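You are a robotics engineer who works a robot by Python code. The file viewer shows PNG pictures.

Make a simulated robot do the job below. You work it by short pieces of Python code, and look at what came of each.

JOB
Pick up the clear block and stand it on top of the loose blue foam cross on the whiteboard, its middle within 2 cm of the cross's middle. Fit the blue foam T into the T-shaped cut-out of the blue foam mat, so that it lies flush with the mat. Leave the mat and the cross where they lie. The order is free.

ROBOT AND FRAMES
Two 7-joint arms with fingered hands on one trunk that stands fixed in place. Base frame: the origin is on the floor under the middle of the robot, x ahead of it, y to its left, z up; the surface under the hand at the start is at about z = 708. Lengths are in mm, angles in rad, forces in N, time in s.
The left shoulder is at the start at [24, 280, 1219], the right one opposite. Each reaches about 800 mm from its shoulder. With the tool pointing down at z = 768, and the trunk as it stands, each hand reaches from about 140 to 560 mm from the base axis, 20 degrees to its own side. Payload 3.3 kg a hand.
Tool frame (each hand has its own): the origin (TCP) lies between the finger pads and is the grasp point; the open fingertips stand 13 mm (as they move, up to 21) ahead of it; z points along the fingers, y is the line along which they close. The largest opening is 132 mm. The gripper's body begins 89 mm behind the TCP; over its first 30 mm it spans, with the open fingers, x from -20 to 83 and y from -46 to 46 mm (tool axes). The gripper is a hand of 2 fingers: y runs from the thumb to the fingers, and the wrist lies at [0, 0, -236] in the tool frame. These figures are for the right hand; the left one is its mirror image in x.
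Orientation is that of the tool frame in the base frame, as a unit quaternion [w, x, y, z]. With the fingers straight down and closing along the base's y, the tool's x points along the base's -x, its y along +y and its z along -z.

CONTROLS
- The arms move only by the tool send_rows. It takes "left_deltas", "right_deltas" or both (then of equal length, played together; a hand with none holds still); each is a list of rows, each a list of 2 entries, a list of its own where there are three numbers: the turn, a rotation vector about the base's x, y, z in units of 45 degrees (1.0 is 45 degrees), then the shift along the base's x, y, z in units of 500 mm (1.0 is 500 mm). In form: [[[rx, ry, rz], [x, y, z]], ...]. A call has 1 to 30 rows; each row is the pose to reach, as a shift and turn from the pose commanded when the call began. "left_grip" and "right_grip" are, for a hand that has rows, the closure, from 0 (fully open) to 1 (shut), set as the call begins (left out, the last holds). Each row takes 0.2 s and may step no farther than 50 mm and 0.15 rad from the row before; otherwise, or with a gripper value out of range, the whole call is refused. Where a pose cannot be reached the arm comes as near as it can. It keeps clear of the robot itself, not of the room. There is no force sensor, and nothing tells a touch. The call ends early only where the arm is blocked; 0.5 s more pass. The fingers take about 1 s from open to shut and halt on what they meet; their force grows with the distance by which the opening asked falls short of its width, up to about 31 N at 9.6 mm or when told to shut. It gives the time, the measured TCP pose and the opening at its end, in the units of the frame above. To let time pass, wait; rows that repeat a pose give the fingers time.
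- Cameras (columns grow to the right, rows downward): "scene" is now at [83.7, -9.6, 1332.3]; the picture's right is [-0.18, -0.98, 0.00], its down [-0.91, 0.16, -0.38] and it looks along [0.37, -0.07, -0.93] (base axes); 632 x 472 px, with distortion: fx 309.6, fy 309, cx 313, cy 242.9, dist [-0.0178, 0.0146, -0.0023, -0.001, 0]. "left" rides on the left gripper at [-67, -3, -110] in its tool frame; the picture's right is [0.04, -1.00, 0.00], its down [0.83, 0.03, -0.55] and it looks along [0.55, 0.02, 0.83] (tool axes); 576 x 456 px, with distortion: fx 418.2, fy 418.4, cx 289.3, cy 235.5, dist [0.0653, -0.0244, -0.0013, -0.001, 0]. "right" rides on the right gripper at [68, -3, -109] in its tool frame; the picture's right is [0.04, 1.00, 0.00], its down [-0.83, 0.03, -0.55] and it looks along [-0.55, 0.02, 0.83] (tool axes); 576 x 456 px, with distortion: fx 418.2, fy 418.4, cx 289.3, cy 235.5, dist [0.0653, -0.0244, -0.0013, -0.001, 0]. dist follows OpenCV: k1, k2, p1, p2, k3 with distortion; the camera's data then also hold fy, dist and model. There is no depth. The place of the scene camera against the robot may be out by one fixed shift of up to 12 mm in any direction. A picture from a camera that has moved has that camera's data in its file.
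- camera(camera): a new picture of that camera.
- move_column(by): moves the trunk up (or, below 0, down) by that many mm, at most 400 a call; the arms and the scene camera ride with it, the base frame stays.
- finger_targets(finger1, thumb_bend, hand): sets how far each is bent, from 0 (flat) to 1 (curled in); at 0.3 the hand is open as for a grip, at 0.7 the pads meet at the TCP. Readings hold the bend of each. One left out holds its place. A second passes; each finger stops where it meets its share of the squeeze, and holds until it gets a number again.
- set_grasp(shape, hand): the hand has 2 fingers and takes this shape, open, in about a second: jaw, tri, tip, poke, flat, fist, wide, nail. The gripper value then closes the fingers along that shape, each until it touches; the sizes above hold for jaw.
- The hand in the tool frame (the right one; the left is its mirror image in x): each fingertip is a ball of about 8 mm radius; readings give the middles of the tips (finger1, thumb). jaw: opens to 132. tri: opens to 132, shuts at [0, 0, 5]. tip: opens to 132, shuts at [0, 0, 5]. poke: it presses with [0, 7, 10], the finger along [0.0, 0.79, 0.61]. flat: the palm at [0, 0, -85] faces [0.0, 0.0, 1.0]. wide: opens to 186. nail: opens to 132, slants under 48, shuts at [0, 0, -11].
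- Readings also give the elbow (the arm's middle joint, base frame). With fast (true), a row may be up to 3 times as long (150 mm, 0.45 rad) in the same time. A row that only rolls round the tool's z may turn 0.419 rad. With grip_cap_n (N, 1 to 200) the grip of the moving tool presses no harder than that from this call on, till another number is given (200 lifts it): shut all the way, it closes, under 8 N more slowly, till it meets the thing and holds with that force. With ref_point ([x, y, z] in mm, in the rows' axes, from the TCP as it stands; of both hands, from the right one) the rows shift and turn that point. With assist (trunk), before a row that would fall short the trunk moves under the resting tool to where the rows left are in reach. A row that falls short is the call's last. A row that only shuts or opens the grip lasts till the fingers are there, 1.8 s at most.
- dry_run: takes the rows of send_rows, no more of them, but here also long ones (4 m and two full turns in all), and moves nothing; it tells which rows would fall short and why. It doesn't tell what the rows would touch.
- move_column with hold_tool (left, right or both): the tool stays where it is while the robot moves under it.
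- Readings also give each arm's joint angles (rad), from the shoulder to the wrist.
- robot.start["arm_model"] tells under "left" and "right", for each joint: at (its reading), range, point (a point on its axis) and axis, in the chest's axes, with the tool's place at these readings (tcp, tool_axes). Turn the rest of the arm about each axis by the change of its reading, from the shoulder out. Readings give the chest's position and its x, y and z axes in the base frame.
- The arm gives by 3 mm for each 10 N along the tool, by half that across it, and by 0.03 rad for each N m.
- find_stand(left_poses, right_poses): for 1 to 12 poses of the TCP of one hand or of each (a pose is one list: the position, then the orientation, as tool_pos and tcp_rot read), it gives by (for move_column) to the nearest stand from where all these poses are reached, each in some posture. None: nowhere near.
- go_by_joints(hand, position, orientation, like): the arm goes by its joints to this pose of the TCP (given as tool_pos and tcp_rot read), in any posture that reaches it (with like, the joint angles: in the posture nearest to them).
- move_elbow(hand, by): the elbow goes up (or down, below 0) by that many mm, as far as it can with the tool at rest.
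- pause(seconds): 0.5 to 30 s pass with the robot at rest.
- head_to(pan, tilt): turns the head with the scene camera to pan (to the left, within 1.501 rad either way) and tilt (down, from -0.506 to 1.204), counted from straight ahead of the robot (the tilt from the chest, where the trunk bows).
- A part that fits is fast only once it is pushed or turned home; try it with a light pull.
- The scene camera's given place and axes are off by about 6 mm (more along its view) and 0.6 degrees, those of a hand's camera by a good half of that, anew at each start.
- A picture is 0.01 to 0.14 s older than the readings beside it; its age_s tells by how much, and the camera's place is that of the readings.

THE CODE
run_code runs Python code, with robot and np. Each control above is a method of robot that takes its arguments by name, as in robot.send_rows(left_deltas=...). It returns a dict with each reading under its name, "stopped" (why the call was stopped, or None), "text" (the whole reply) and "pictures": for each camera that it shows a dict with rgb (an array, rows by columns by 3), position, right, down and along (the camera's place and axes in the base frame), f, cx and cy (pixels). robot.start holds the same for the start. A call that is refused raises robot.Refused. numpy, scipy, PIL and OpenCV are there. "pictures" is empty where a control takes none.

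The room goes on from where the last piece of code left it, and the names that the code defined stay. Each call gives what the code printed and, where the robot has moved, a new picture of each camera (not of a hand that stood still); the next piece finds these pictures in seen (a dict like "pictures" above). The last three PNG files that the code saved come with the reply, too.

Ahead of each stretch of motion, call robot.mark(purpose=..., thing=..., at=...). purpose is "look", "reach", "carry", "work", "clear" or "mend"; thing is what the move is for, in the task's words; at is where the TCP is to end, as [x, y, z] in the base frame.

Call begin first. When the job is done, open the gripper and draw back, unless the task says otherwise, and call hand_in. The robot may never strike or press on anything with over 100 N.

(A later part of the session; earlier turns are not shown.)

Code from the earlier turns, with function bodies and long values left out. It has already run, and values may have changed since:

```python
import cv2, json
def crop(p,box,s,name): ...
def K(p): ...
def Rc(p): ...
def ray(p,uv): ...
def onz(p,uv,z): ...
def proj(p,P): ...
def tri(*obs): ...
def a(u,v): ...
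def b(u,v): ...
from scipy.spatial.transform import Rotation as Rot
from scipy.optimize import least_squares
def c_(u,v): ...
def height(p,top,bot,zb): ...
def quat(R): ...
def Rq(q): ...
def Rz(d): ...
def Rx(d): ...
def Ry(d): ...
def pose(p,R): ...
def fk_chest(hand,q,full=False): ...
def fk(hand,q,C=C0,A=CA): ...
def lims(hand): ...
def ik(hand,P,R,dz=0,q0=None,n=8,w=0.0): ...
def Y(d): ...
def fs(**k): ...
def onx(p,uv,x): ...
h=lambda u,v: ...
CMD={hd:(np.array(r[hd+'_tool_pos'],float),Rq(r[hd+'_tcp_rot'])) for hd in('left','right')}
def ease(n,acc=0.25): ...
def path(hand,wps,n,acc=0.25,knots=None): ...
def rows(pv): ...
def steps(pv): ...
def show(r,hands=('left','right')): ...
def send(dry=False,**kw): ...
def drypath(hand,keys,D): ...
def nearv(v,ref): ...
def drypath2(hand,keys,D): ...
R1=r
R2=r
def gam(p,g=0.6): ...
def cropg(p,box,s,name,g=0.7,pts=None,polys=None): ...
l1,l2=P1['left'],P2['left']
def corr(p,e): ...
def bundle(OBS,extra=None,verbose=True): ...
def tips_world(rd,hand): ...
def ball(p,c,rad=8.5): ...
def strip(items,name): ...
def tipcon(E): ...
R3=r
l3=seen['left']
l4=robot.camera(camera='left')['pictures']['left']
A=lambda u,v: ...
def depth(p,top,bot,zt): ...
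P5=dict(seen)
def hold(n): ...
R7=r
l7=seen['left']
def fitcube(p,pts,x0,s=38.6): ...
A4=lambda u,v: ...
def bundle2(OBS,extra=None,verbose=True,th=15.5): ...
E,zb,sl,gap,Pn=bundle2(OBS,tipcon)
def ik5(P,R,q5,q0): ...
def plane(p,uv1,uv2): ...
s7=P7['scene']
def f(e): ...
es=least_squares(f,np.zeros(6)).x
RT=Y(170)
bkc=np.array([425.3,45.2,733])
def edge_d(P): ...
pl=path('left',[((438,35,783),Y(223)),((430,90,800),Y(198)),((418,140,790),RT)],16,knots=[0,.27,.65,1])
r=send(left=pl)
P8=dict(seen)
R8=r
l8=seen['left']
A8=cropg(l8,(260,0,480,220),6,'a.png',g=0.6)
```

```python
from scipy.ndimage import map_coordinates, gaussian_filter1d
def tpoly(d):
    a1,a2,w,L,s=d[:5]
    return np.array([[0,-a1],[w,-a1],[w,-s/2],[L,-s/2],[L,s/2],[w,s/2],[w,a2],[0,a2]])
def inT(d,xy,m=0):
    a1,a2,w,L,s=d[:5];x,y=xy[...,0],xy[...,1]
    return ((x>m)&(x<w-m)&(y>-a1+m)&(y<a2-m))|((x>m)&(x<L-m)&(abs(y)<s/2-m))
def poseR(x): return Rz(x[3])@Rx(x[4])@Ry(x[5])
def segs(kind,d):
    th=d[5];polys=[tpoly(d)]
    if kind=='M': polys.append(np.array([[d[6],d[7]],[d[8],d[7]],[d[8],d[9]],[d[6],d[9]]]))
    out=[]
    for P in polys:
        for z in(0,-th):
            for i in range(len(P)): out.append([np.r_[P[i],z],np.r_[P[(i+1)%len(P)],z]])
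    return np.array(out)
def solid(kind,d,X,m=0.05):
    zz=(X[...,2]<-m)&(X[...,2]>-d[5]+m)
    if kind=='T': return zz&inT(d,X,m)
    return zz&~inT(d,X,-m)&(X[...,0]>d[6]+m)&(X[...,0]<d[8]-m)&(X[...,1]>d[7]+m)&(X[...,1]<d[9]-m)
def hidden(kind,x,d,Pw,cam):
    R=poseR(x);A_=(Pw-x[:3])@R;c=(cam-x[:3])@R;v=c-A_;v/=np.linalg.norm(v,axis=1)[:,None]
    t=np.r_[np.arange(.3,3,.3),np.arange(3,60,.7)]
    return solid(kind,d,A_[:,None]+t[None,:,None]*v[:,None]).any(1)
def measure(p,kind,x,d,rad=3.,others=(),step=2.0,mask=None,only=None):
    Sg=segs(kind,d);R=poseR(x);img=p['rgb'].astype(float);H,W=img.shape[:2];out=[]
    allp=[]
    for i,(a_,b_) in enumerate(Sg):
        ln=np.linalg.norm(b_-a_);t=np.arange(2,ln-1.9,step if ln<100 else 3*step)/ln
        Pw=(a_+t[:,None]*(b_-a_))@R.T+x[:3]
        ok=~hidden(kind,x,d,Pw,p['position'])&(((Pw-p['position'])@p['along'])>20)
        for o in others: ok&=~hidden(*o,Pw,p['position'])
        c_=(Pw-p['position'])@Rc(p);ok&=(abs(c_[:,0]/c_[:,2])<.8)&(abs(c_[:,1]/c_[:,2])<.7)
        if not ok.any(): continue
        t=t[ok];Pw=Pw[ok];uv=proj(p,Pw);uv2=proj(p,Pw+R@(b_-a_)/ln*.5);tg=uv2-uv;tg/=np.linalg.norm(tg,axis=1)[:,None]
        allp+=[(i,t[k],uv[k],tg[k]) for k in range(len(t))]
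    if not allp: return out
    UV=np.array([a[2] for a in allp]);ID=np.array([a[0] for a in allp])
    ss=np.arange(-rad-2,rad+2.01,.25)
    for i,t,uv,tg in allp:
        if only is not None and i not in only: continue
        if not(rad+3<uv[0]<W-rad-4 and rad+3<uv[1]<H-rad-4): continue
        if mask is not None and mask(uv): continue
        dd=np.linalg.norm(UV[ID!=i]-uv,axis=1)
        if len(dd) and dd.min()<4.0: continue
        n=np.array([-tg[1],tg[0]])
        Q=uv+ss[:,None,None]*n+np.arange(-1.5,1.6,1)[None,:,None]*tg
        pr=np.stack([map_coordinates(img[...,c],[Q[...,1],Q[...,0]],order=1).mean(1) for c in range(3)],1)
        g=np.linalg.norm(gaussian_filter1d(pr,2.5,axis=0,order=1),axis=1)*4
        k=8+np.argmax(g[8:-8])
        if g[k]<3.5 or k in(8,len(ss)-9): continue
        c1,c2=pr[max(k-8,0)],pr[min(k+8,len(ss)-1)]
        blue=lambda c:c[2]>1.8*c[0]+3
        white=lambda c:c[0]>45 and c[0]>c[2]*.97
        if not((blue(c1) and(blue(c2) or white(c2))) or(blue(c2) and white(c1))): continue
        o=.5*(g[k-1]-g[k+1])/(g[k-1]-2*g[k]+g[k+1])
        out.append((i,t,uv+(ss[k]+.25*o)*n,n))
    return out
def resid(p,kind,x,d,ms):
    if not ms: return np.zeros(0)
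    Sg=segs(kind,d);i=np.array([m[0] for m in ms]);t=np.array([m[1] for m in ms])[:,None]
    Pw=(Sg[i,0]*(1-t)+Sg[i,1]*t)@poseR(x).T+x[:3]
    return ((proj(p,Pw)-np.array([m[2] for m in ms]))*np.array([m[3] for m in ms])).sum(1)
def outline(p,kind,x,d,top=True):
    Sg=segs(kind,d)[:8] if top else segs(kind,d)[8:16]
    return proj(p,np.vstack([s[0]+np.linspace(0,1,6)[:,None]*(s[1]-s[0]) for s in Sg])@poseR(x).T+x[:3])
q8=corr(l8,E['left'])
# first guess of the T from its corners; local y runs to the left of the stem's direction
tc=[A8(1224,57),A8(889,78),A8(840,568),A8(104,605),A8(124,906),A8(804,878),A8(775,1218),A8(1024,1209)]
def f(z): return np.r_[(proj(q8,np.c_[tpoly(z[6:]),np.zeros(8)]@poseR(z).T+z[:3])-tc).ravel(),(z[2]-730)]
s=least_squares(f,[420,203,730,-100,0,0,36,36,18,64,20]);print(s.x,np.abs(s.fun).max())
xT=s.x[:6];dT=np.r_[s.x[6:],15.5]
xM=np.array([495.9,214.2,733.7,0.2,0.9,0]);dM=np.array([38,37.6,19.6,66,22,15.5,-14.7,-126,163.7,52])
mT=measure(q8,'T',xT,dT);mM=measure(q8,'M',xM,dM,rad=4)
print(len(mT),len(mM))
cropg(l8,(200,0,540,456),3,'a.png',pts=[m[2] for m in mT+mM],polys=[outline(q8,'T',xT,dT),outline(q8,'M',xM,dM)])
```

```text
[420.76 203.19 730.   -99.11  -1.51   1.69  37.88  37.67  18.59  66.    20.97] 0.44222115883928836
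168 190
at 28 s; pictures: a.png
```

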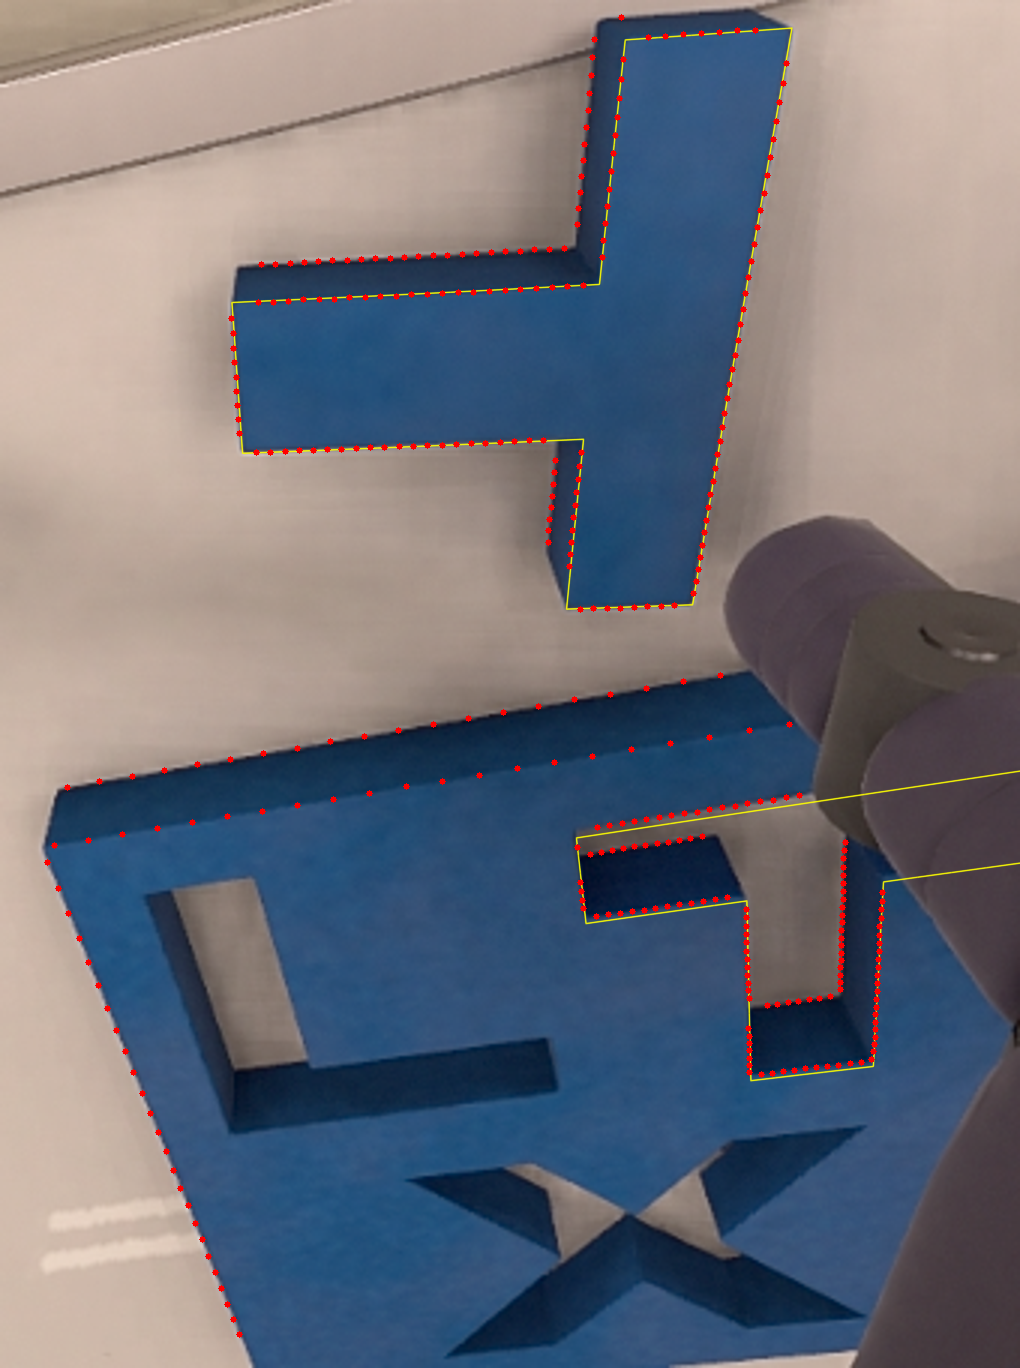

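```python
def cubemask(p,c,yaw):
    pts=proj(p,[c+Rz(yaw)@np.array([i,j,k])*22 for i in(-1,1) for j in(-1,1) for k in(-1,1)])
    hull=cv2.convexHull(pts.astype(np.float32));return lambda uv:cv2.pointPolygonTest(hull,(float(uv[0]),float(uv[1])),True)>-4
b0=np.array([546.2,242.5,753]);b1=np.array([529.4,243,753])
VIEWS=[(l1,b0,-2),(l2,b0,-2),(l3,b0,-2),(l4,b1,-2),(P5['left'],np.array([423,45,748]),45),(l7,bkc,45),(l8,bkc,45)]
def tipL(e):
    c=np.array(R2['left_tool_pos'])+Rq(R2['left_tcp_rot'])@[0,0,5]
    return np.r_[(proj(corr(l2,e),c)[0]-proj(l2,c)[0]-(-5.5,-1))/2.5,(e[2]-6.0)/1.2]
def joint(VIEWS,eL,xT,dT,xM,dM,iters=(5,2.5)):
    n=len(VIEWS);e2=np.zeros((n,6))
    for rad in iters:
        ms=[]
        for (p,c,yw),e in zip(VIEWS,e2):
            q=corr(p,eL+e);mk=cubemask(q,c,yw)
            ms.append((measure(q,'T',xT,dT,rad,[('M',xM,dM)],mask=mk),measure(q,'M',xM,dM,rad,[('T',xT,dT)],mask=mk)))
        def un(z): return z[:6],z[6:12],z[12:18],z[18:24],z[24:34],z[34:].reshape(n,6)
        def f(z):
            e,xt,dt,xm,dm,ee=un(z);res=[]
            for (p,_,_),e_,(mt,mm) in zip(VIEWS,ee,ms):
                q=corr(p,e+e_);res+=[resid(q,'T',xt,dt,mt)/.5,resid(q,'M',xm,dm,mm)/.5]
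            return np.concatenate(res+[e/[2.5,2.5,3.5,.25,.25,.25],(ee/[.25,.25,.25,.07,.07,.07]).ravel(),tipL(e)])
        s=least_squares(f,np.r_[eL,xT,dT,xM,dM,e2.ravel()],loss='soft_l1')
        eL,xT,dT,xM,dM,e2=un(s.x)
    sd=un(np.sqrt(np.diag(np.linalg.inv(s.jac.T@s.jac))))
    print('n',[(len(a_),len(b_)) for a_,b_ in ms],'median px',np.median(abs(s.fun))*.5)
    for nm,v,d_ in zip('eL xT dT xM dM'.split(),(eL,xT,dT,xM,dM),sd): print(nm,v,'+-',d_)
    print(e2)
    return eL,xT,dT,xM,dM,e2
eL,xT,dT,xM,dM,e2=joint(VIEWS,E['left'],xT,dT,xM,dM)
for nm,(k,x,d) in dict(T=('T',xT,dT),M=('M',xM,dM)).items(): print(nm,(np.c_[tpoly(d),np.zeros(8)]@poseR(x).T+x[:3]))
```

```text
n [(7, 119), (45, 167), (0, 103), (0, 82), (16, 107), (18, 77), (167, 190)] median px 0.08713397666857015
eL [ 2.24  0.48  6.21  0.04 -0.07  0.05] +- [0.38 0.7  0.99 0.08 0.1  0.11]
xT [420.04 202.69 732.61 -99.44  -1.66   0.97] +- [0.29 0.3  1.18 0.14 0.21 0.18]
dT [37.16 37.07 18.39 64.77 20.32 16.57] +- [0.1  0.14 0.05 0.15 0.08 0.15]
xM [495.18 214.41 732.68   0.07   0.8   -0.03] +- [0.31 0.34 1.18 0.12 0.09 0.1 ]
dM [  37.94   37.89   19.98   66.42   21.95   16.31  -14.57 -125.9   163.64   52.54] +- [0.11 0.1  0.05 0.15 0.07 0.06 0.05 0.21 0.34 0.16]
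[[-0.05 -0.07 -0.34  0.1  -0.06 -0.01]
 [ 0.24 -0.38 -0.01  0.01  0.03  0.01]
 [-0.   -0.15  0.28 -0.    0.02 -0.11]
 [-0.16  0.12  0.21 -0.07 -0.02 -0.02]
 [-0.13  0.22 -0.2   0.02 -0.03  0.06]
 [ 0.32  0.17 -0.28 -0.04  0.06  0.01]
 [-0.02  0.04  0.57 -0.01  0.    0.03]]
T [[383.4  208.78 733.69]
 [380.37 190.64 733.38]
 [407.   186.22 732.6 ]
 [399.37 140.47 731.81]
 [419.4  137.14 731.22]
 [427.03 182.89 732.01]
 [453.57 178.47 731.23]
 [456.59 196.61 731.54]]
M [[495.22 176.48 732.15]
 [515.2  176.5  732.16]
 [515.17 203.46 732.54]
 [561.61 203.52 732.56]
 [561.58 225.47 732.87]
 [515.14 225.41 732.84]
 [515.11 252.33 733.21]
 [495.13 252.3  733.2 ]]
at 28 s; pictures: none, as the robot has not moved
```

```python
s7c=corr(s7,es);el=np.array(R7['left_elbow']);print(proj(s7c,el))
for uv in[(33,105),(60,60),(110,46),(165,65),(199,120),(192,200),(140,229),(105,222)]:
    o,d=ray(s7c,uv);print(uv,np.linalg.norm(np.cross(el-o,d)).round())
RT=poseR(xT)@Y(270);gT=xT[:3]+poseR(xT)@[dT[3]/2,0,-3.5]-RT@[0,-0.4,5.2];print(gT,Rot.from_matrix(RT@Y(170).T).as_rotvec()*57.3)
for q5 in(-1.15,-1.05,-.95,-.85,-.75):
    q,pts=ik5(gT,RT,q5,np.array(R8['left_joint angles']));print(q5,q,pts[3],edge_d(pts[3]).round())
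```

```text
[[127.19 156.27]]
(33, 105) 56.0
(60, 60) 64.0
(110, 46) 70.0
(165, 65) 71.0
(199, 120) 59.0
(192, 200) 54.0
(140, 229) 55.0
(105, 222) 51.0
[414.69 170.32 733.76] [1.23 1.48 0.55]
-1.15 [ 1.94  0.25 -2.07  1.63 -1.15  0.26  1.2 ] [ 319.72  325.   1117.24] 73.0
-1.05 [ 1.99  0.22 -2.17  1.65 -1.05  0.31  1.24] [ 317.23  318.02 1131.01] 83.0
-0.95 [ 2.04  0.19 -2.26  1.67 -0.95  0.34  1.28] [ 314.37  309.99 1143.62] 94.0
-0.85 [ 2.09  0.15 -2.35  1.69 -0.85  0.38  1.32] [ 311.2   301.06 1155.02] 105.0
-0.75 [ 2.13  0.11 -2.43  1.7  -0.75  0.4   1.37] [ 307.79  291.34 1165.18] 117.0
at 28 s; pictures: none, as the robot has not moved
```

```python
pl=path('left',[(gT+[0.8,-4,32],RT),(gT+[0.8,0,18],RT)],8,knots=[0,.7,1])
robot.mark(purpose='reach',thing='blue foam T',at=[float(v) for v in gT])
r=send(left=pl,left_grip=0.38);print(edge_d(r['left_elbow']))
P9=dict(seen);R9=r
```

```text
t 30.3 stopped None
left [414.6, 170.3, 753.0] err [-0.89 -0.02  1.24] rot err deg [0.05 0.02 0.16] w 80.7 
   elbow [306.3, 317.5, 1150.0] q [2.086, 0.202, -2.21, 1.689, -1.009, 0.372, 1.285] tips [[0.3, 48.4, 4.9], [-0.1, -48.8, 5.1]]
93.87211512312251
at 30 s; pictures: scene, left
```

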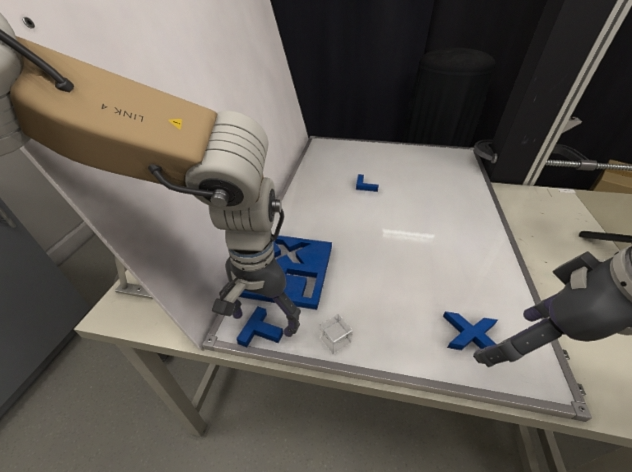

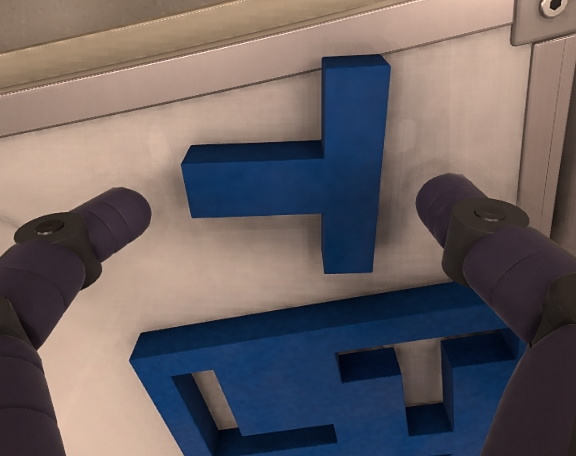

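```python
VIEWS.append((P9['left'],bkc,45))
eL,xT,dT,xM,dM,e2=joint(VIEWS,eL,xT,dT,xM,dM,iters=(3,))
RT=poseR(xT)@Y(270);gT=xT[:3]+poseR(xT)@[dT[3]/2,0,-3.7]-RT@[0,-0.3,5.1];print(gT)
err=np.array(R9['left_tool_pos'])-CMD['left'][0]
pl=path('left',[(gT-err*[1,1,.6],RT)],5)
robot.mark(purpose='reach',thing='blue foam T',at=[float(v) for v in gT])
r=send(left=pl,left_grip=0.42);print(edge_d(r['left_elbow']))
```

```text
n [(5, 115), (42, 174), (0, 104), (0, 82), (15, 106), (15, 76), (168, 190), (168, 190)] median px 0.08945634496872044
eL [ 2.2   0.6   6.31  0.06 -0.03  0.03] +- [0.33 0.71 1.01 0.07 0.09 0.1 ]
xT [419.92 202.8  732.68 -99.42  -1.68   0.96] +- [0.23 0.24 1.22 0.13 0.17 0.15]
dT [37.17 37.1  18.4  64.82 20.32 16.59] +- [0.09 0.13 0.05 0.14 0.06 0.14]
xM [495.08 214.55 732.72   0.1    0.78  -0.03] +- [0.25 0.27 1.21 0.12 0.08 0.09]
dM [  38.     37.89   20.     66.44   22.     16.32  -14.61 -125.94  163.58   52.52] +- [0.1  0.1  0.05 0.14 0.06 0.06 0.05 0.21 0.33 0.16]
[[-0.06 -0.05 -0.36  0.09 -0.07 -0.  ]
 [ 0.2  -0.33 -0.01  0.02  0.04  0.01]
 [ 0.01 -0.09  0.19 -0.    0.03 -0.1 ]
 [-0.14  0.14  0.14 -0.09 -0.01 -0.03]
 [-0.12  0.23 -0.24  0.01 -0.03  0.05]
 [ 0.33  0.16 -0.43 -0.05  0.06 -0.01]
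 [-0.01 -0.02  0.27  0.01 -0.01  0.03]
 [-0.01 -0.02  0.27  0.01 -0.01  0.03]]
[414.59 170.51 733.53]
t 31.8 stopped None
left [413.9, 170.0, 731.0] err [-1.58 -0.52 -1.78] rot err deg [0.06 0.12 0.14] w 75.9 
   elbow [315.1, 313.2, 1137.2] q [2.035, 0.194, -2.224, 1.672, -0.991, 0.332, 1.279] tips [[0.1, 46.7, 5.4], [0.2, -47.8, 5.3]]
89.23530669512068
at 32 s; pictures: scene, left
```

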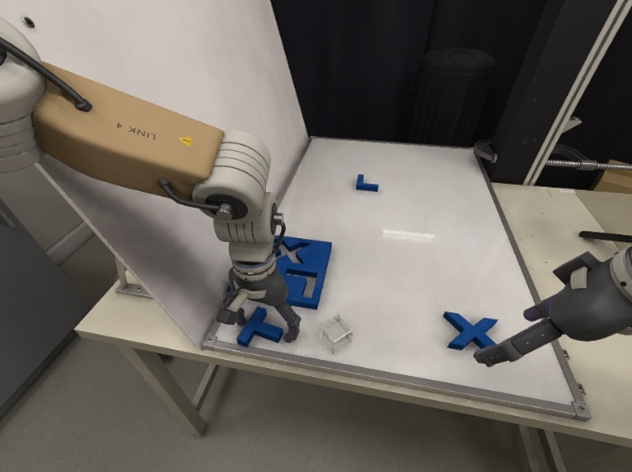

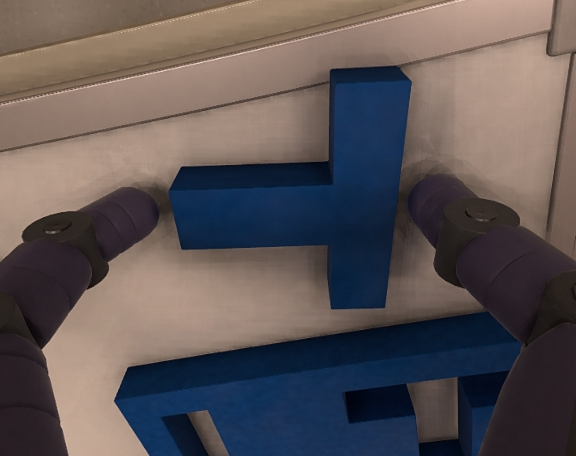

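```python
P10=dict(seen);R10=r;VIEWS[-1]=(P10['left'],bkc,45)
eL,xT,dT,xM,dM,e2=joint(VIEWS,eL,xT,dT,xM,dM,iters=(4,2.5))
# camera in the tool frame, from the readings
def toolpose(rd,hand='left'): return np.array(rd[hand+'_tool_pos']),Rq(rd[hand+'_tcp_rot'])
for p,rd in((l1,R1),(l2,R2),(l3,R3),(l8,R8),(P10['left'],R10)):
    P,R=toolpose(rd);print((p['position']-P)@R)
q=corr(P10['left'],eL+e2[-1])
P=P10['left']['position']-toolpose(R10)[1]@np.array([-67,-3,-110.]);print(P)
cropg(P10['left'],(90,40,490,330),3,'a.png',polys=[outline(q,'T',xT,dT)]+[ball(q,c) for c in tips_world(R10,'left')],g=0.6)
cropg(P10['scene'],(215,290,315,360),12,'b.png')
```

```text
n [(7, 121), (45, 168), (0, 103), (0, 82), (16, 108), (18, 77), (167, 192), (152, 163)] median px 0.09962235857907983
eL [ 2.36  0.24  5.92  0.05 -0.08  0.05] +- [0.45 0.64 0.96 0.07 0.09 0.11]
xT [419.8  202.45 732.34 -99.44  -1.61   0.93] +- [0.35 0.31 1.11 0.13 0.15 0.12]
dT [37.19 37.06 18.41 64.74 20.33 16.5 ] +- [0.09 0.12 0.05 0.14 0.06 0.11]
xM [494.97 214.16 732.51   0.06   0.74  -0.03] +- [0.38 0.36 1.11 0.12 0.08 0.09]
dM [  38.     37.94   19.98   66.46   22.     16.33  -14.62 -125.94  163.77   52.6 ] +- [0.1  0.1  0.05 0.14 0.06 0.05 0.05 0.21 0.34 0.16]
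[[-0.06 -0.06 -0.34  0.09 -0.06 -0.02]
 [ 0.2  -0.43  0.04  0.02  0.03  0.01]
 [ 0.02 -0.19  0.44  0.    0.03 -0.1 ]
 [-0.13  0.08  0.37 -0.06 -0.01 -0.02]
 [-0.17  0.15 -0.15  0.04 -0.06  0.04]
 [ 0.24  0.12 -0.17 -0.02  0.04 -0.01]
 [-0.37 -0.08  0.82 -0.05 -0.01  0.02]
 [ 0.71  0.44 -0.45 -0.01  0.03  0.04]]
[ -65.82   -3.26 -109.84]
[ -67.51   -4.01 -111.08]
[ -67.33   -3.01 -109.49]
[ -67.65   -2.03 -111.  ]
[ -66.79   -1.63 -110.44]
[413.9  168.61 731.41]
at 32 s; pictures: a.png, b.png
```

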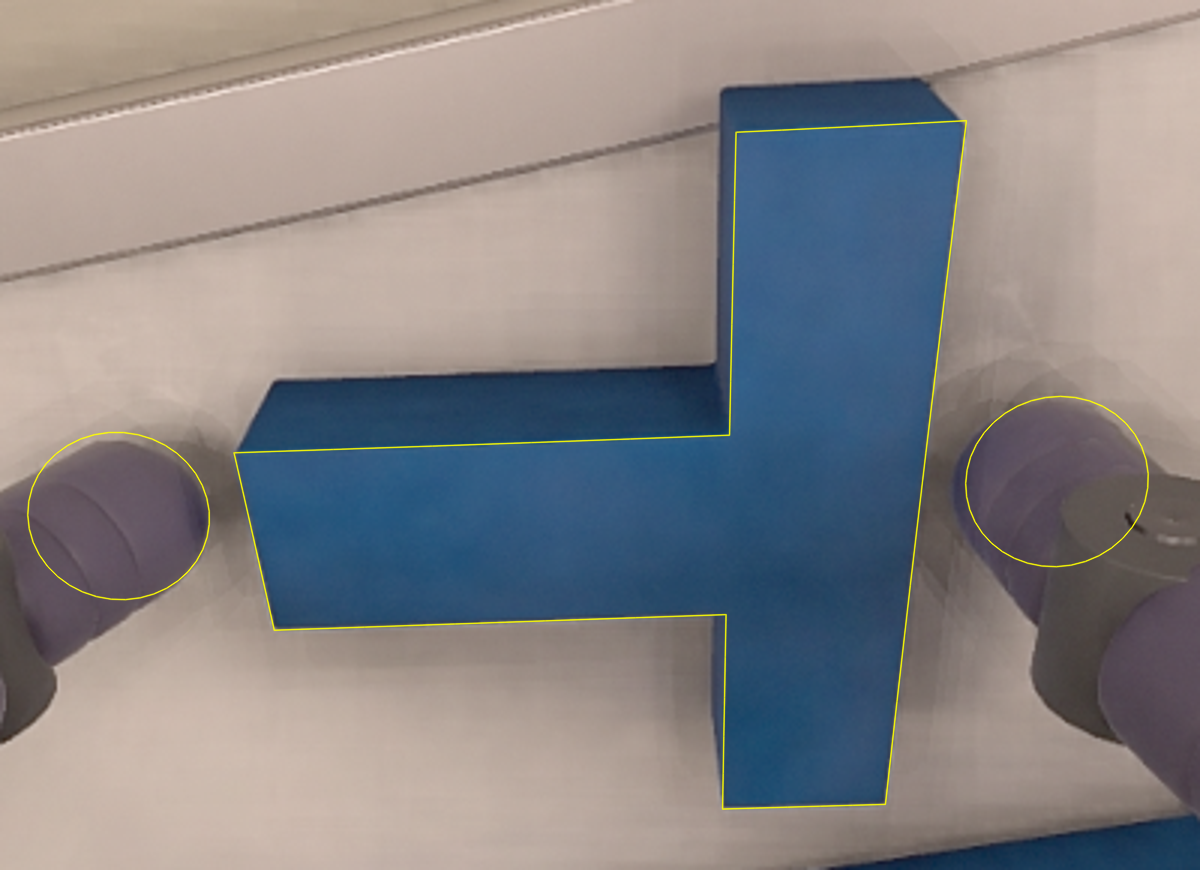

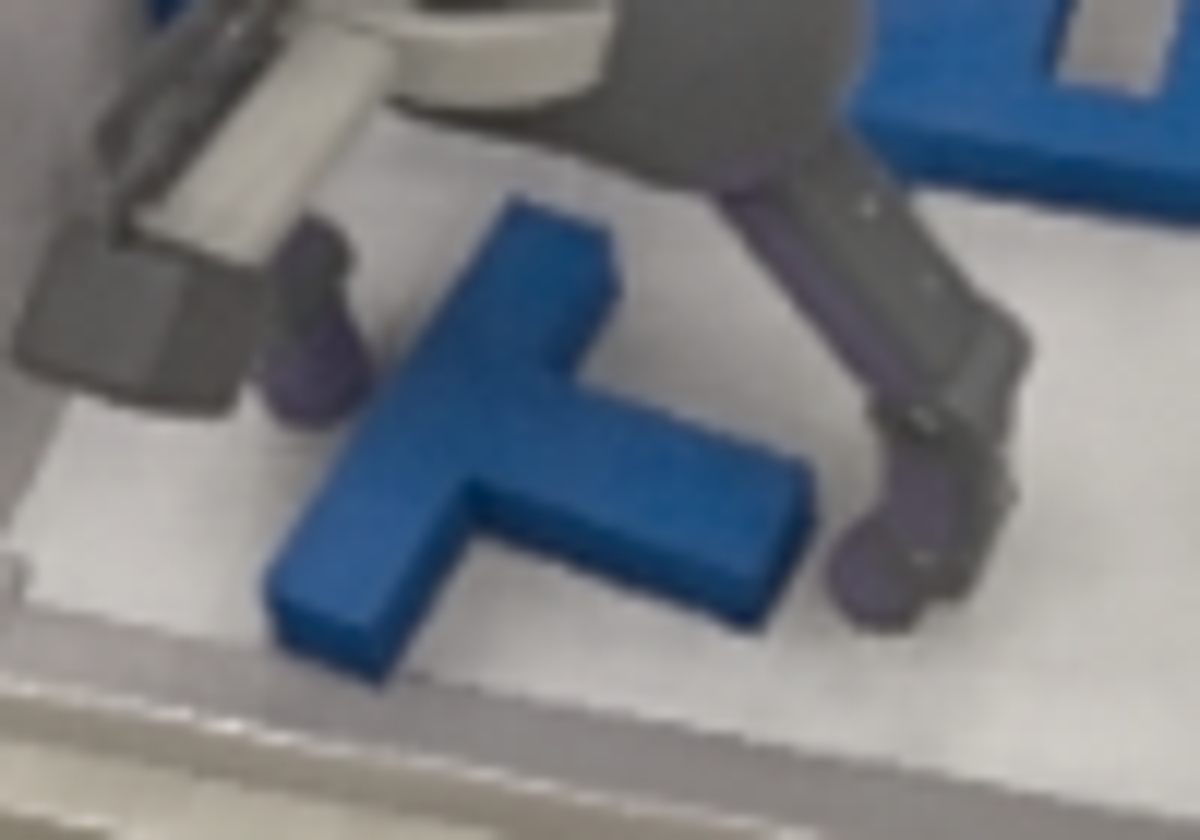

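```python
robot.mark(purpose='reach',thing='blue foam T',at=[414.5,170.2,733.4])
r=send(left=path('left',[(CMD['left'][0]+[0.6,0.6,2.0],RT)],2,acc=0))
l11=robot.camera(camera='left')['pictures']['left'];R11=r
def fitpose(p,kind,x,d,rads=(6,3,2),others=(),prior=None,**kw):
    x=np.array(x,float);x0=x.copy()
    for rad in rads:
        ms=measure(p,kind,x,d,rad,others,**kw)
        s=least_squares(lambda z:np.r_[resid(p,kind,z,d,ms)/.3,(z-x0)/(prior if prior is not None else [20,20,20,20,20,20])],x,loss='soft_l1');x=s.x
    return x,len(ms),np.median(abs(s.fun))*.3,np.sqrt(np.diag(np.linalg.inv(s.jac.T@s.jac)))
CT=np.array([-67.1,-2.9,-110.2])
RCT=Rq(R10['left_tcp_rot']).T@Rc(P10['left']);print(RCT)
def camtool(p):
    R=Rc(p)@RCT.T;return p['position']-R@CT,R
def intool(p,x,d):
    P,R=camtool(p);c=x[:3]+poseR(x)@[d[3]/2,0,0]
    return (c-P)@R,np.degrees(Rot.from_matrix(R.T@poseR(x)@Y(270)).as_rotvec())
x,n,md,sd=fitpose(corr(l11,eL),'T',xT,dT);print(x,n,md,sd,'\nT top centre in tool',intool(l11,x,dT))
x,n,md,sd=fitpose(corr(P10['left'],eL),'T',xT,dT);print('before',intool(P10['left'],x,dT))
```

```text
t 33.1 stopped None
left [414.2, 170.2, 734.7] err [-1.88 -0.92 -0.08] rot err deg [ 0.16 -0.12  0.14] w 75.9 
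   elbow [315.7, 316.3, 1138.6] q [2.039, 0.195, -2.22, 1.674, -0.995, 0.335, 1.281] tips [[0.1, 46.7, 5.4], [0.2, -47.8, 5.3]]
[[ 0.04  0.83  0.55]
 [-1.    0.04  0.02]
 [-0.   -0.55  0.83]]
[420.63 202.47 731.07 -99.38  -1.6    0.89] 158 0.08729483387264934 [0.03 0.02 0.07 0.03 0.07 0.09] 
T top centre in tool (array([ 0.04, -1.26,  1.98]), array([-0.08,  0.18,  0.14]))
before (array([ 0.01, -1.12,  0.1 ]), array([-0.12,  0.22,  0.13]))
at 33 s; pictures: scene
```

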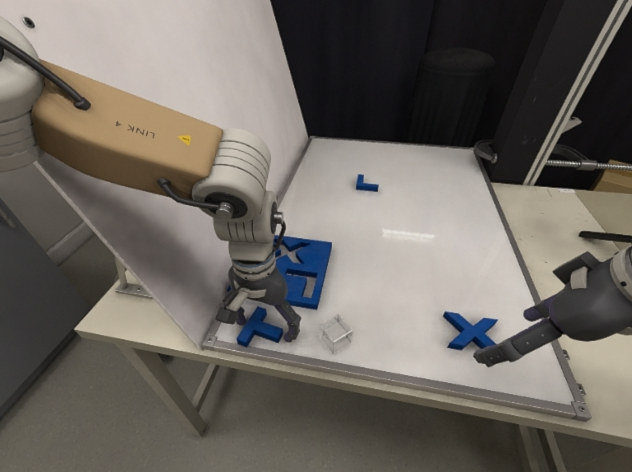

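```python
robot.mark(purpose='reach',thing='blue foam T',at=[414.5,170.2,733.4])
r=send(left=hold(1),left_grip=1.0,grip_cap_n=8);print(r['left_bend'])
```

```text
t 34.2 stopped None
left [415.4, 169.5, 735.3] err [-0.68 -1.62  0.52] rot err deg [ 0.16 -0.12  0.14] w 60.8 
   elbow [314.9, 313.1, 1138.1] q [2.04, 0.194, -2.218, 1.672, -0.997, 0.337, 1.281] tips [[0.1, 38.6, 5.1], [0.2, -40.8, 4.7]]
[0.52, 0.51]
at 34 s; pictures: scene, left
```

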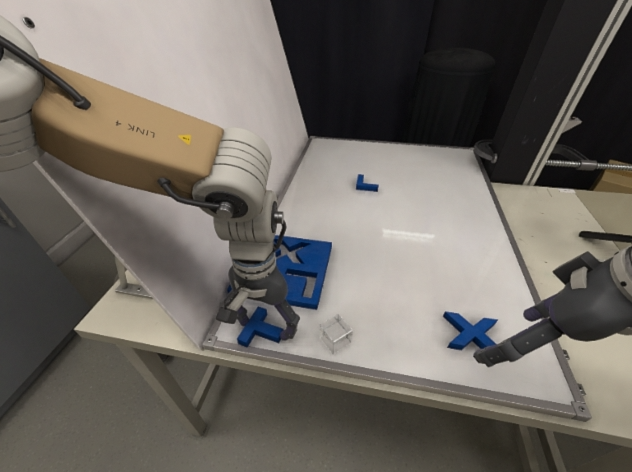

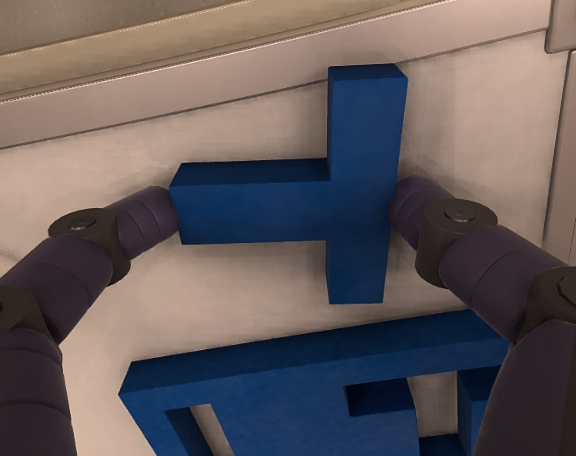

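```python
P12=dict(seen);R12=r;l12=seen['left']
x,n,md,sd=fitpose(corr(l12,eL),'T',xT,dT);cT,vT=intool(l12,x,dT);print(x,n,md,cT,vT)
def target(cT,vT,xM,h):
    RTw=poseR(xM);Rtool=RTw@Y(270)@Rot.from_rotvec(np.radians(vT)).as_matrix().T
    c=xM[:3]+RTw@[dM[3]/2,(dM[1]-dM[0])/2-(dT[1]-dT[0])/2,h]
    return c-Rtool@cT,Rtool
Ph,Rh=target(cT,vT,xM,dT[5]+8);print(Ph)
P0=CMD['left'][0]
pl=path('left',[(P0+[3,-2,32],Rz(3)@RT),((470,186,778),Y(222)),(Ph+[-2,-1,14],Rz(-2)@Rh),(Ph+[1.3,0.8,0],Rh)],22,knots=[0,.16,.52,.88,1],acc=.2)
rr=send(dry=True,left=pl)
if rr['text'].startswith('every row') and abs(cT[2]-2)<1.5:
    robot.mark(purpose='carry',thing='blue foam T',at=[float(v) for v in Ph-[0,0,12]])
    r=send(left=pl);print(edge_d(r['left_elbow']))
```

```text
[420.12 200.28 733.1  -99.58  -1.66   1.01] 137 0.10637114925685386 [-0.22 -0.7   2.38] [-0.01  0.25  0.23]
[528.89 214.11 759.4 ]
[(np.float64(12.3), np.float64(0.166))]
every row is in reach
left fingertips at the last pose, as now bent (base frame): [[567.0, 214.0, 754.0], [489.0, 213.0, 754.0]]
Traceback (most recent call last):
  File "code45", line 14, in <module>
    r=send(left=pl);print(edge_d(r['left_elbow']))
  File "code10", line 36, in send
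    rr=robot.send_rows(**arg)
Refused: row 9 steps farther than a row can; nothing moved
at 34 s; pictures: scene
```

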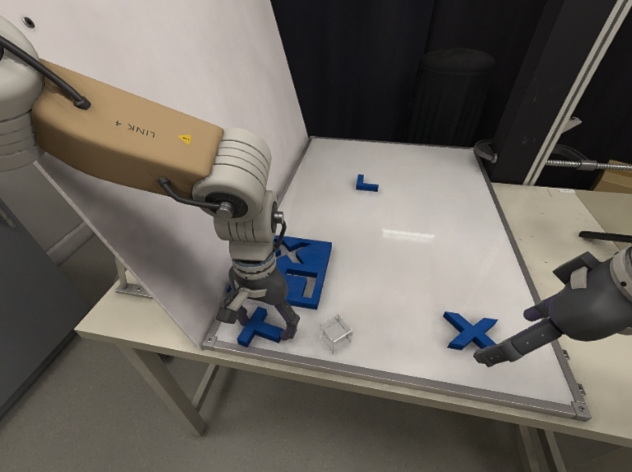

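```python
pl=path('left',[(P0+[3,-2,32],Rz(3)@RT),((470,186,778),Y(222)),(Ph+[-2,-1,14],Rz(-2)@Rh),(Ph+[1.3,0.8,0],Rh)],26,knots=[0,.16,.52,.88,1],acc=.2)
print(steps(pl))
robot.mark(purpose='carry',thing='blue foam T',at=[float(v) for v in Ph-[0,0,12]])
r=send(left=pl);print(edge_d(r['left_elbow']))
```

```text
(np.float64(10.4), np.float64(0.141))
t 40.3 stopped None
left [528.0, 213.6, 759.4] err [-2.19 -1.31 -0.  ] rot err deg [ 0.16  0.19 -0.05] w 0.0 
   elbow [323.8, 278.8, 1092.4] q [1.874, 0.075, -2.15, 0.826, -1.295, 0.527, 2.337] tips [[-0.2, 4.5, 4.6], [0.6, -5.5, 3.9]]
103.92718189397569
at 40 s; pictures: scene, left
```

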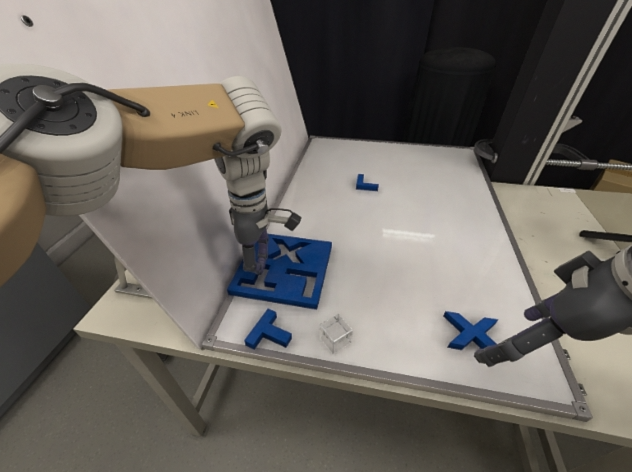

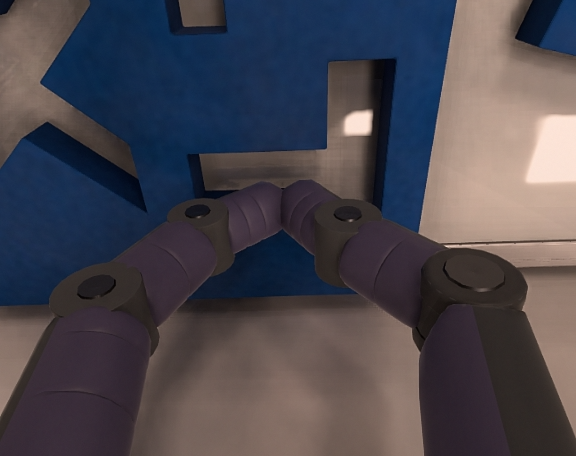

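```python
P13=dict(seen);R13=r;l13=seen['left']
r13=robot.camera(camera='right')['pictures']['right']
x,n,md,sd=fitpose(corr(l13,eL),'M',xM,dM);print('mat by left',x,n,md)
qr=corr(r13,E['right'])
for rad in(5,3):
    ms=measure(qr,'M',xM,dM,rad)
    s=least_squares(lambda e:np.r_[resid(corr(qr,e),'M',xM,dM,ms)/.4,e/[3,3,3,.4,.4,.4]],np.zeros(6),loss='soft_l1');qr=corr(qr,s.x);print(len(ms),s.x)
tw=tips_world(R13,'left');print(tw)
Dr=cropg(r13,(350,260,510,400),8,'a.png',polys=[outline(qr,'M',xM,dM)]+[ball(qr,c,8) for c in tw],g=0.7)
q=corr(l13,eL)
cropg(l13,(160,130,400,300),5,'b.png',polys=[ball(q,c,8) for c in tw],g=0.6)
cropg(seen['scene'],(215,290,315,360),12,'c.png')
```

```text
mat by left [496.13 213.29 732.02  -0.02   0.76  -0.09] 105 0.13085737247424692
213 [ 1.1   0.83 -0.93  0.27 -0.01  0.16]
223 [ 0.08  0.11 -0.06  0.02 -0.01  0.01]
[array([532.49, 213.47, 754.79]), array([522.49, 214.22, 755.52])]
at 40 s; pictures: a.png, b.png, c.png
```

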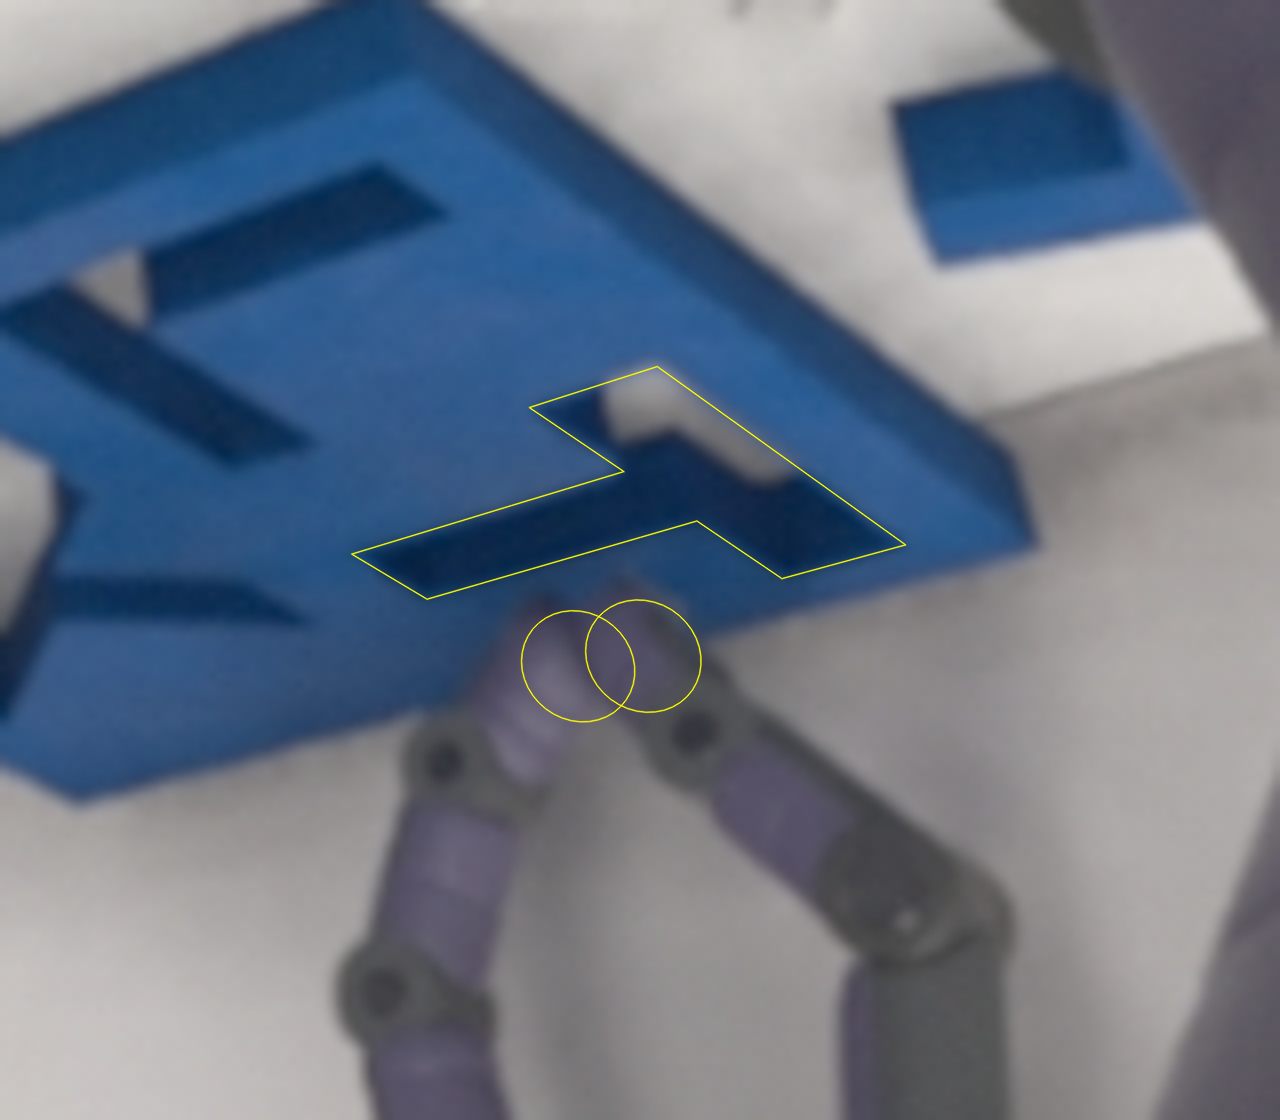

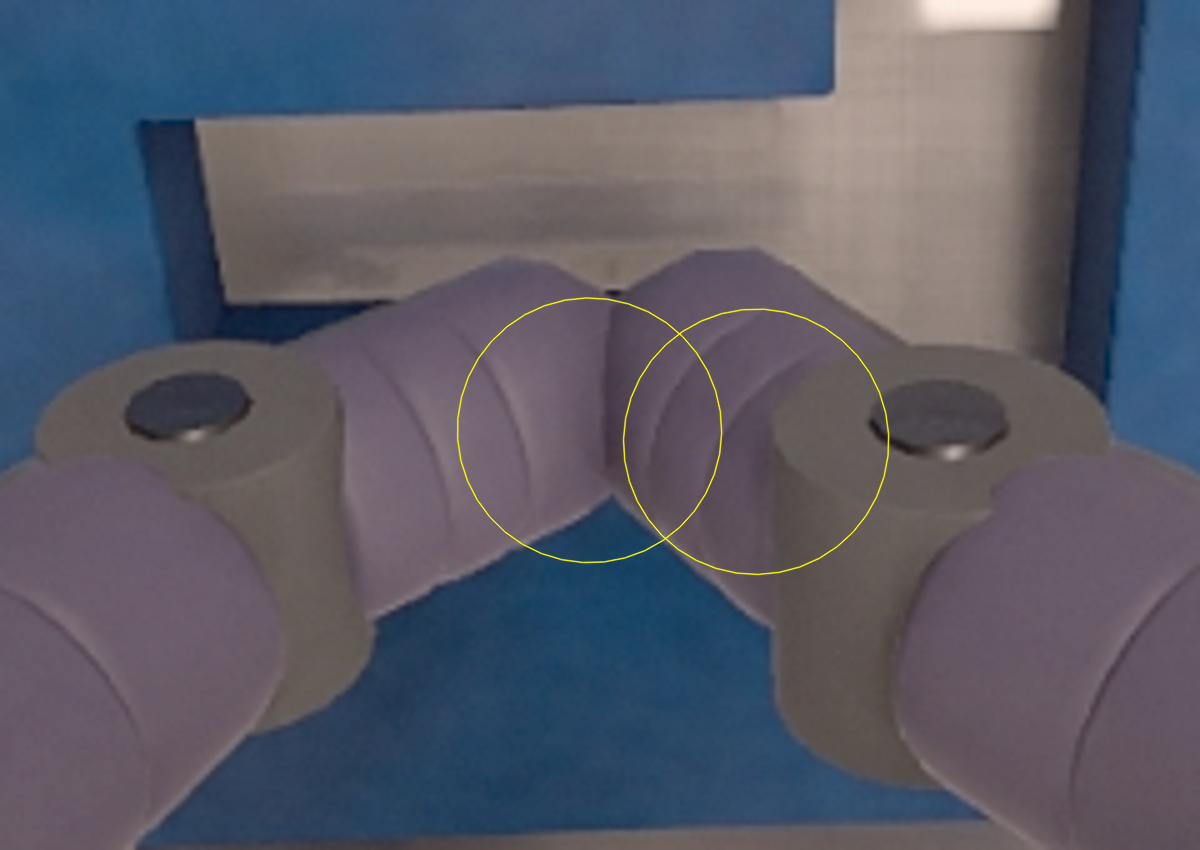

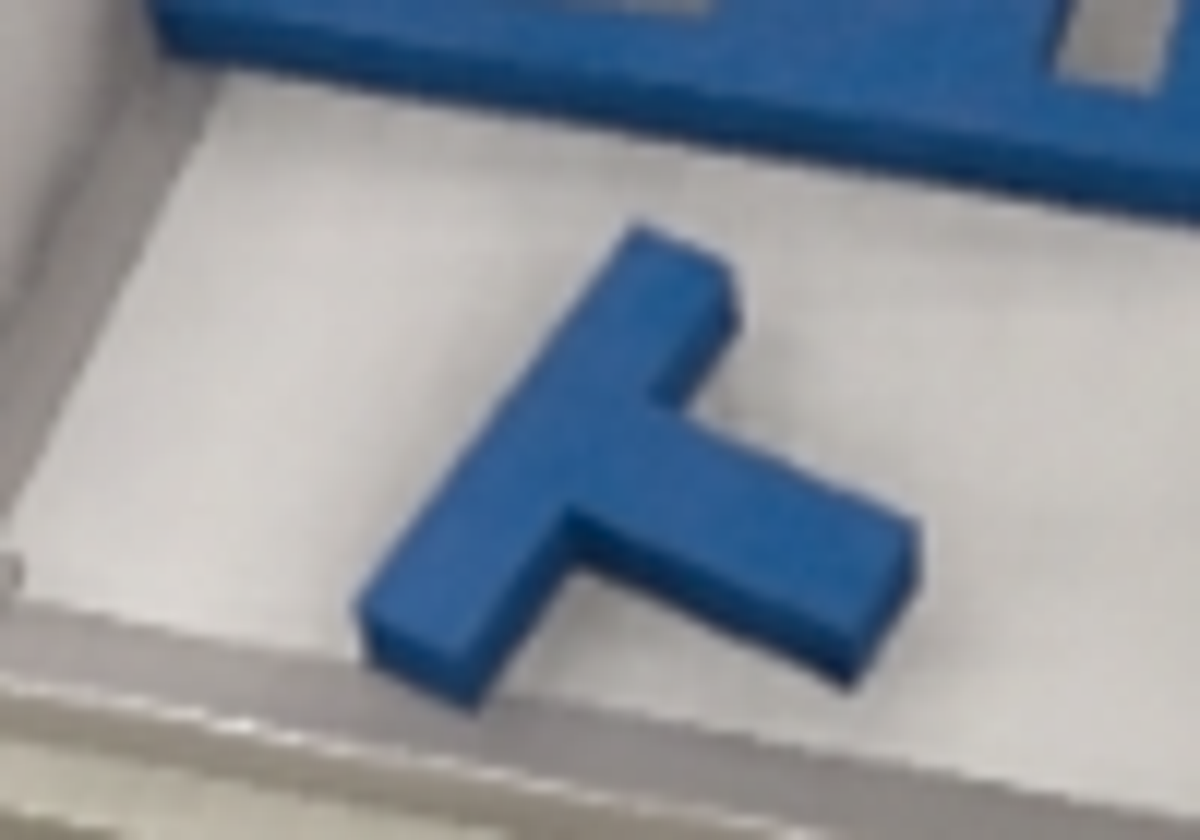

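```python
s13=P13['scene'];s10=P10['scene']
Z=lambda u,v:(215+(u+.5)/12-.5,290+(v+.5)/12-.5)
old=[Z(263,582),Z(372,622),Z(470,484),Z(772,558),Z(808,462),Z(608,228),Z(514,198)]
new=[Z(353,602),Z(462,648),Z(568,510),Z(868,617),Z(917,522),Z(732,262),Z(636,220)]
idx=[0,1,2,3,4,6,7];TP=np.c_[tpoly(dT),np.zeros(8)][idx]
e_s=least_squares(lambda e:np.r_[(proj(corr(s10,e),TP@poseR(xT).T+xT[:3])-old).ravel(),(e-es)/[3,3,3,.2,.2,.2]],es).x
def mk(z): return np.r_[z[0],z[1],xT[2],z[2],xT[4:]]
z=least_squares(lambda z:(proj(corr(s13,e_s),TP@poseR(mk(z)).T+mk(z)[:3])-new).ravel(),xT[[0,1,3]]).x
xT2=mk(z);print(xT2)
RT=poseR(xT2)@Y(270);gT=xT2[:3]+poseR(xT2)@[dT[3]/2,0,0]-RT@[0,-0.5,-1.2];print(gT)
P0=CMD['left'][0]
pl=path('left',[(P0+[-12,-6,14],Y(263)),((465,178,778),Y(215)),(gT+[3,1,34],Rz(2)@RT),(gT+[1.2,0.5,20],RT)],22,knots=[0,.12,.52,.92,1],acc=.2)
print(steps(pl))
robot.mark(purpose='mend',thing='blue foam T',at=[float(v) for v in gT])
r=send(left=pl,left_grip=0.40,grip_cap_n=200);print(edge_d(r['left_elbow']))
```

```text
[ 418.52  184.64  732.34 -103.79   -1.61    0.93]
[410.64 152.76 730.6 ]
(np.float64(10.1), np.float64(0.142))
t 45.7 stopped None
left [410.7, 151.1, 751.0] err [-1.14 -2.16  0.4 ] rot err deg [-0.1  -0.1   0.13] w 78.6 
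   elbow [314.6, 306.3, 1143.3] q [2.059, 0.169, -2.157, 1.677, -1.044, 0.356, 1.239] tips [[0.2, 47.0, 5.0], [0.1, -47.8, 4.4]]
96.38409228723125
at 46 s; pictures: scene, left
```

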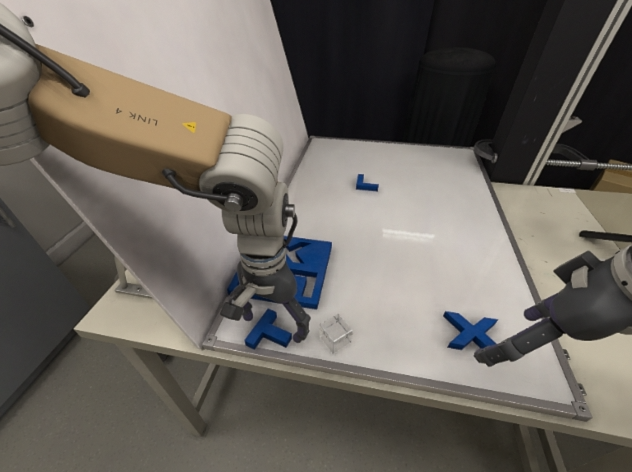

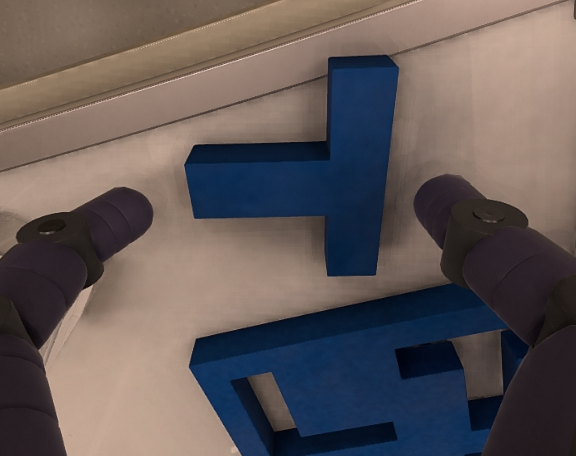

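```python
P14=dict(seen);R14=r;l14=seen['left']
x,n,md,sd=fitpose(corr(l14,eL),'T',xT2,dT,rads=(9,5,2.5));cT,vT=intool(l14,x,dT);print(x,n,md,cT,vT)
xm,n2_,md2,_=fitpose(corr(l14,eL),'M',xM,dM);print('mat',xm,n2_,md2)
P,R=CMD['left']
Rn=R@Rot.from_rotvec(np.radians(vT)).as_matrix();Pn_=P+R@cT-Rn@[0,-0.8,-1.3];print(Pn_,Pn_-P)
if n>120 and md<.2:
    robot.mark(purpose='mend',thing='blue foam T',at=[float(v) for v in Pn_])
    r=send(left=path('left',[(Pn_,Rn)],5))
    l15=robot.camera(camera='left')['pictures']['left'];R15=r
    x,n,md,sd=fitpose(corr(l15,eL),'T',x,dT,rads=(9,5,2.5));cT,vT=intool(l15,x,dT);print(x,n,md,cT,vT);xT2=x
    cropg(l15,(90,140,490,300),3,'a.png',g=0.6)
```

```text
[ 418.79  183.69  731.9  -104.32   -1.77    1.04] 157 0.08610329925882663 [ 0.38 -1.6  18.38] [ 0.22 -0.1   0.69]
mat [494.97 213.16 731.83   0.07   0.73   0.07] 136 0.05956032616619557
[411.94 154.39 730.94] [  0.09   1.13 -19.67]
t 47.0 stopped None
left [410.2, 152.6, 731.2] err [-1.74 -1.79  0.26] rot err deg [-0.2   0.07 -0.21] w 78.6 
   elbow [315.9, 304.1, 1136.6] q [2.032, 0.15, -2.204, 1.667, -0.995, 0.332, 1.229] tips [[0.2, 47.0, 5.0], [0.1, -47.8, 4.4]]
[ 419.34  183.14  731.81 -104.31   -1.6     0.92] 147 0.08605421133673292 [ 0.36 -1.14 -0.6 ] [-0.06  0.14 -0.35]
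at 47 s; pictures: scene, left, a.png
```

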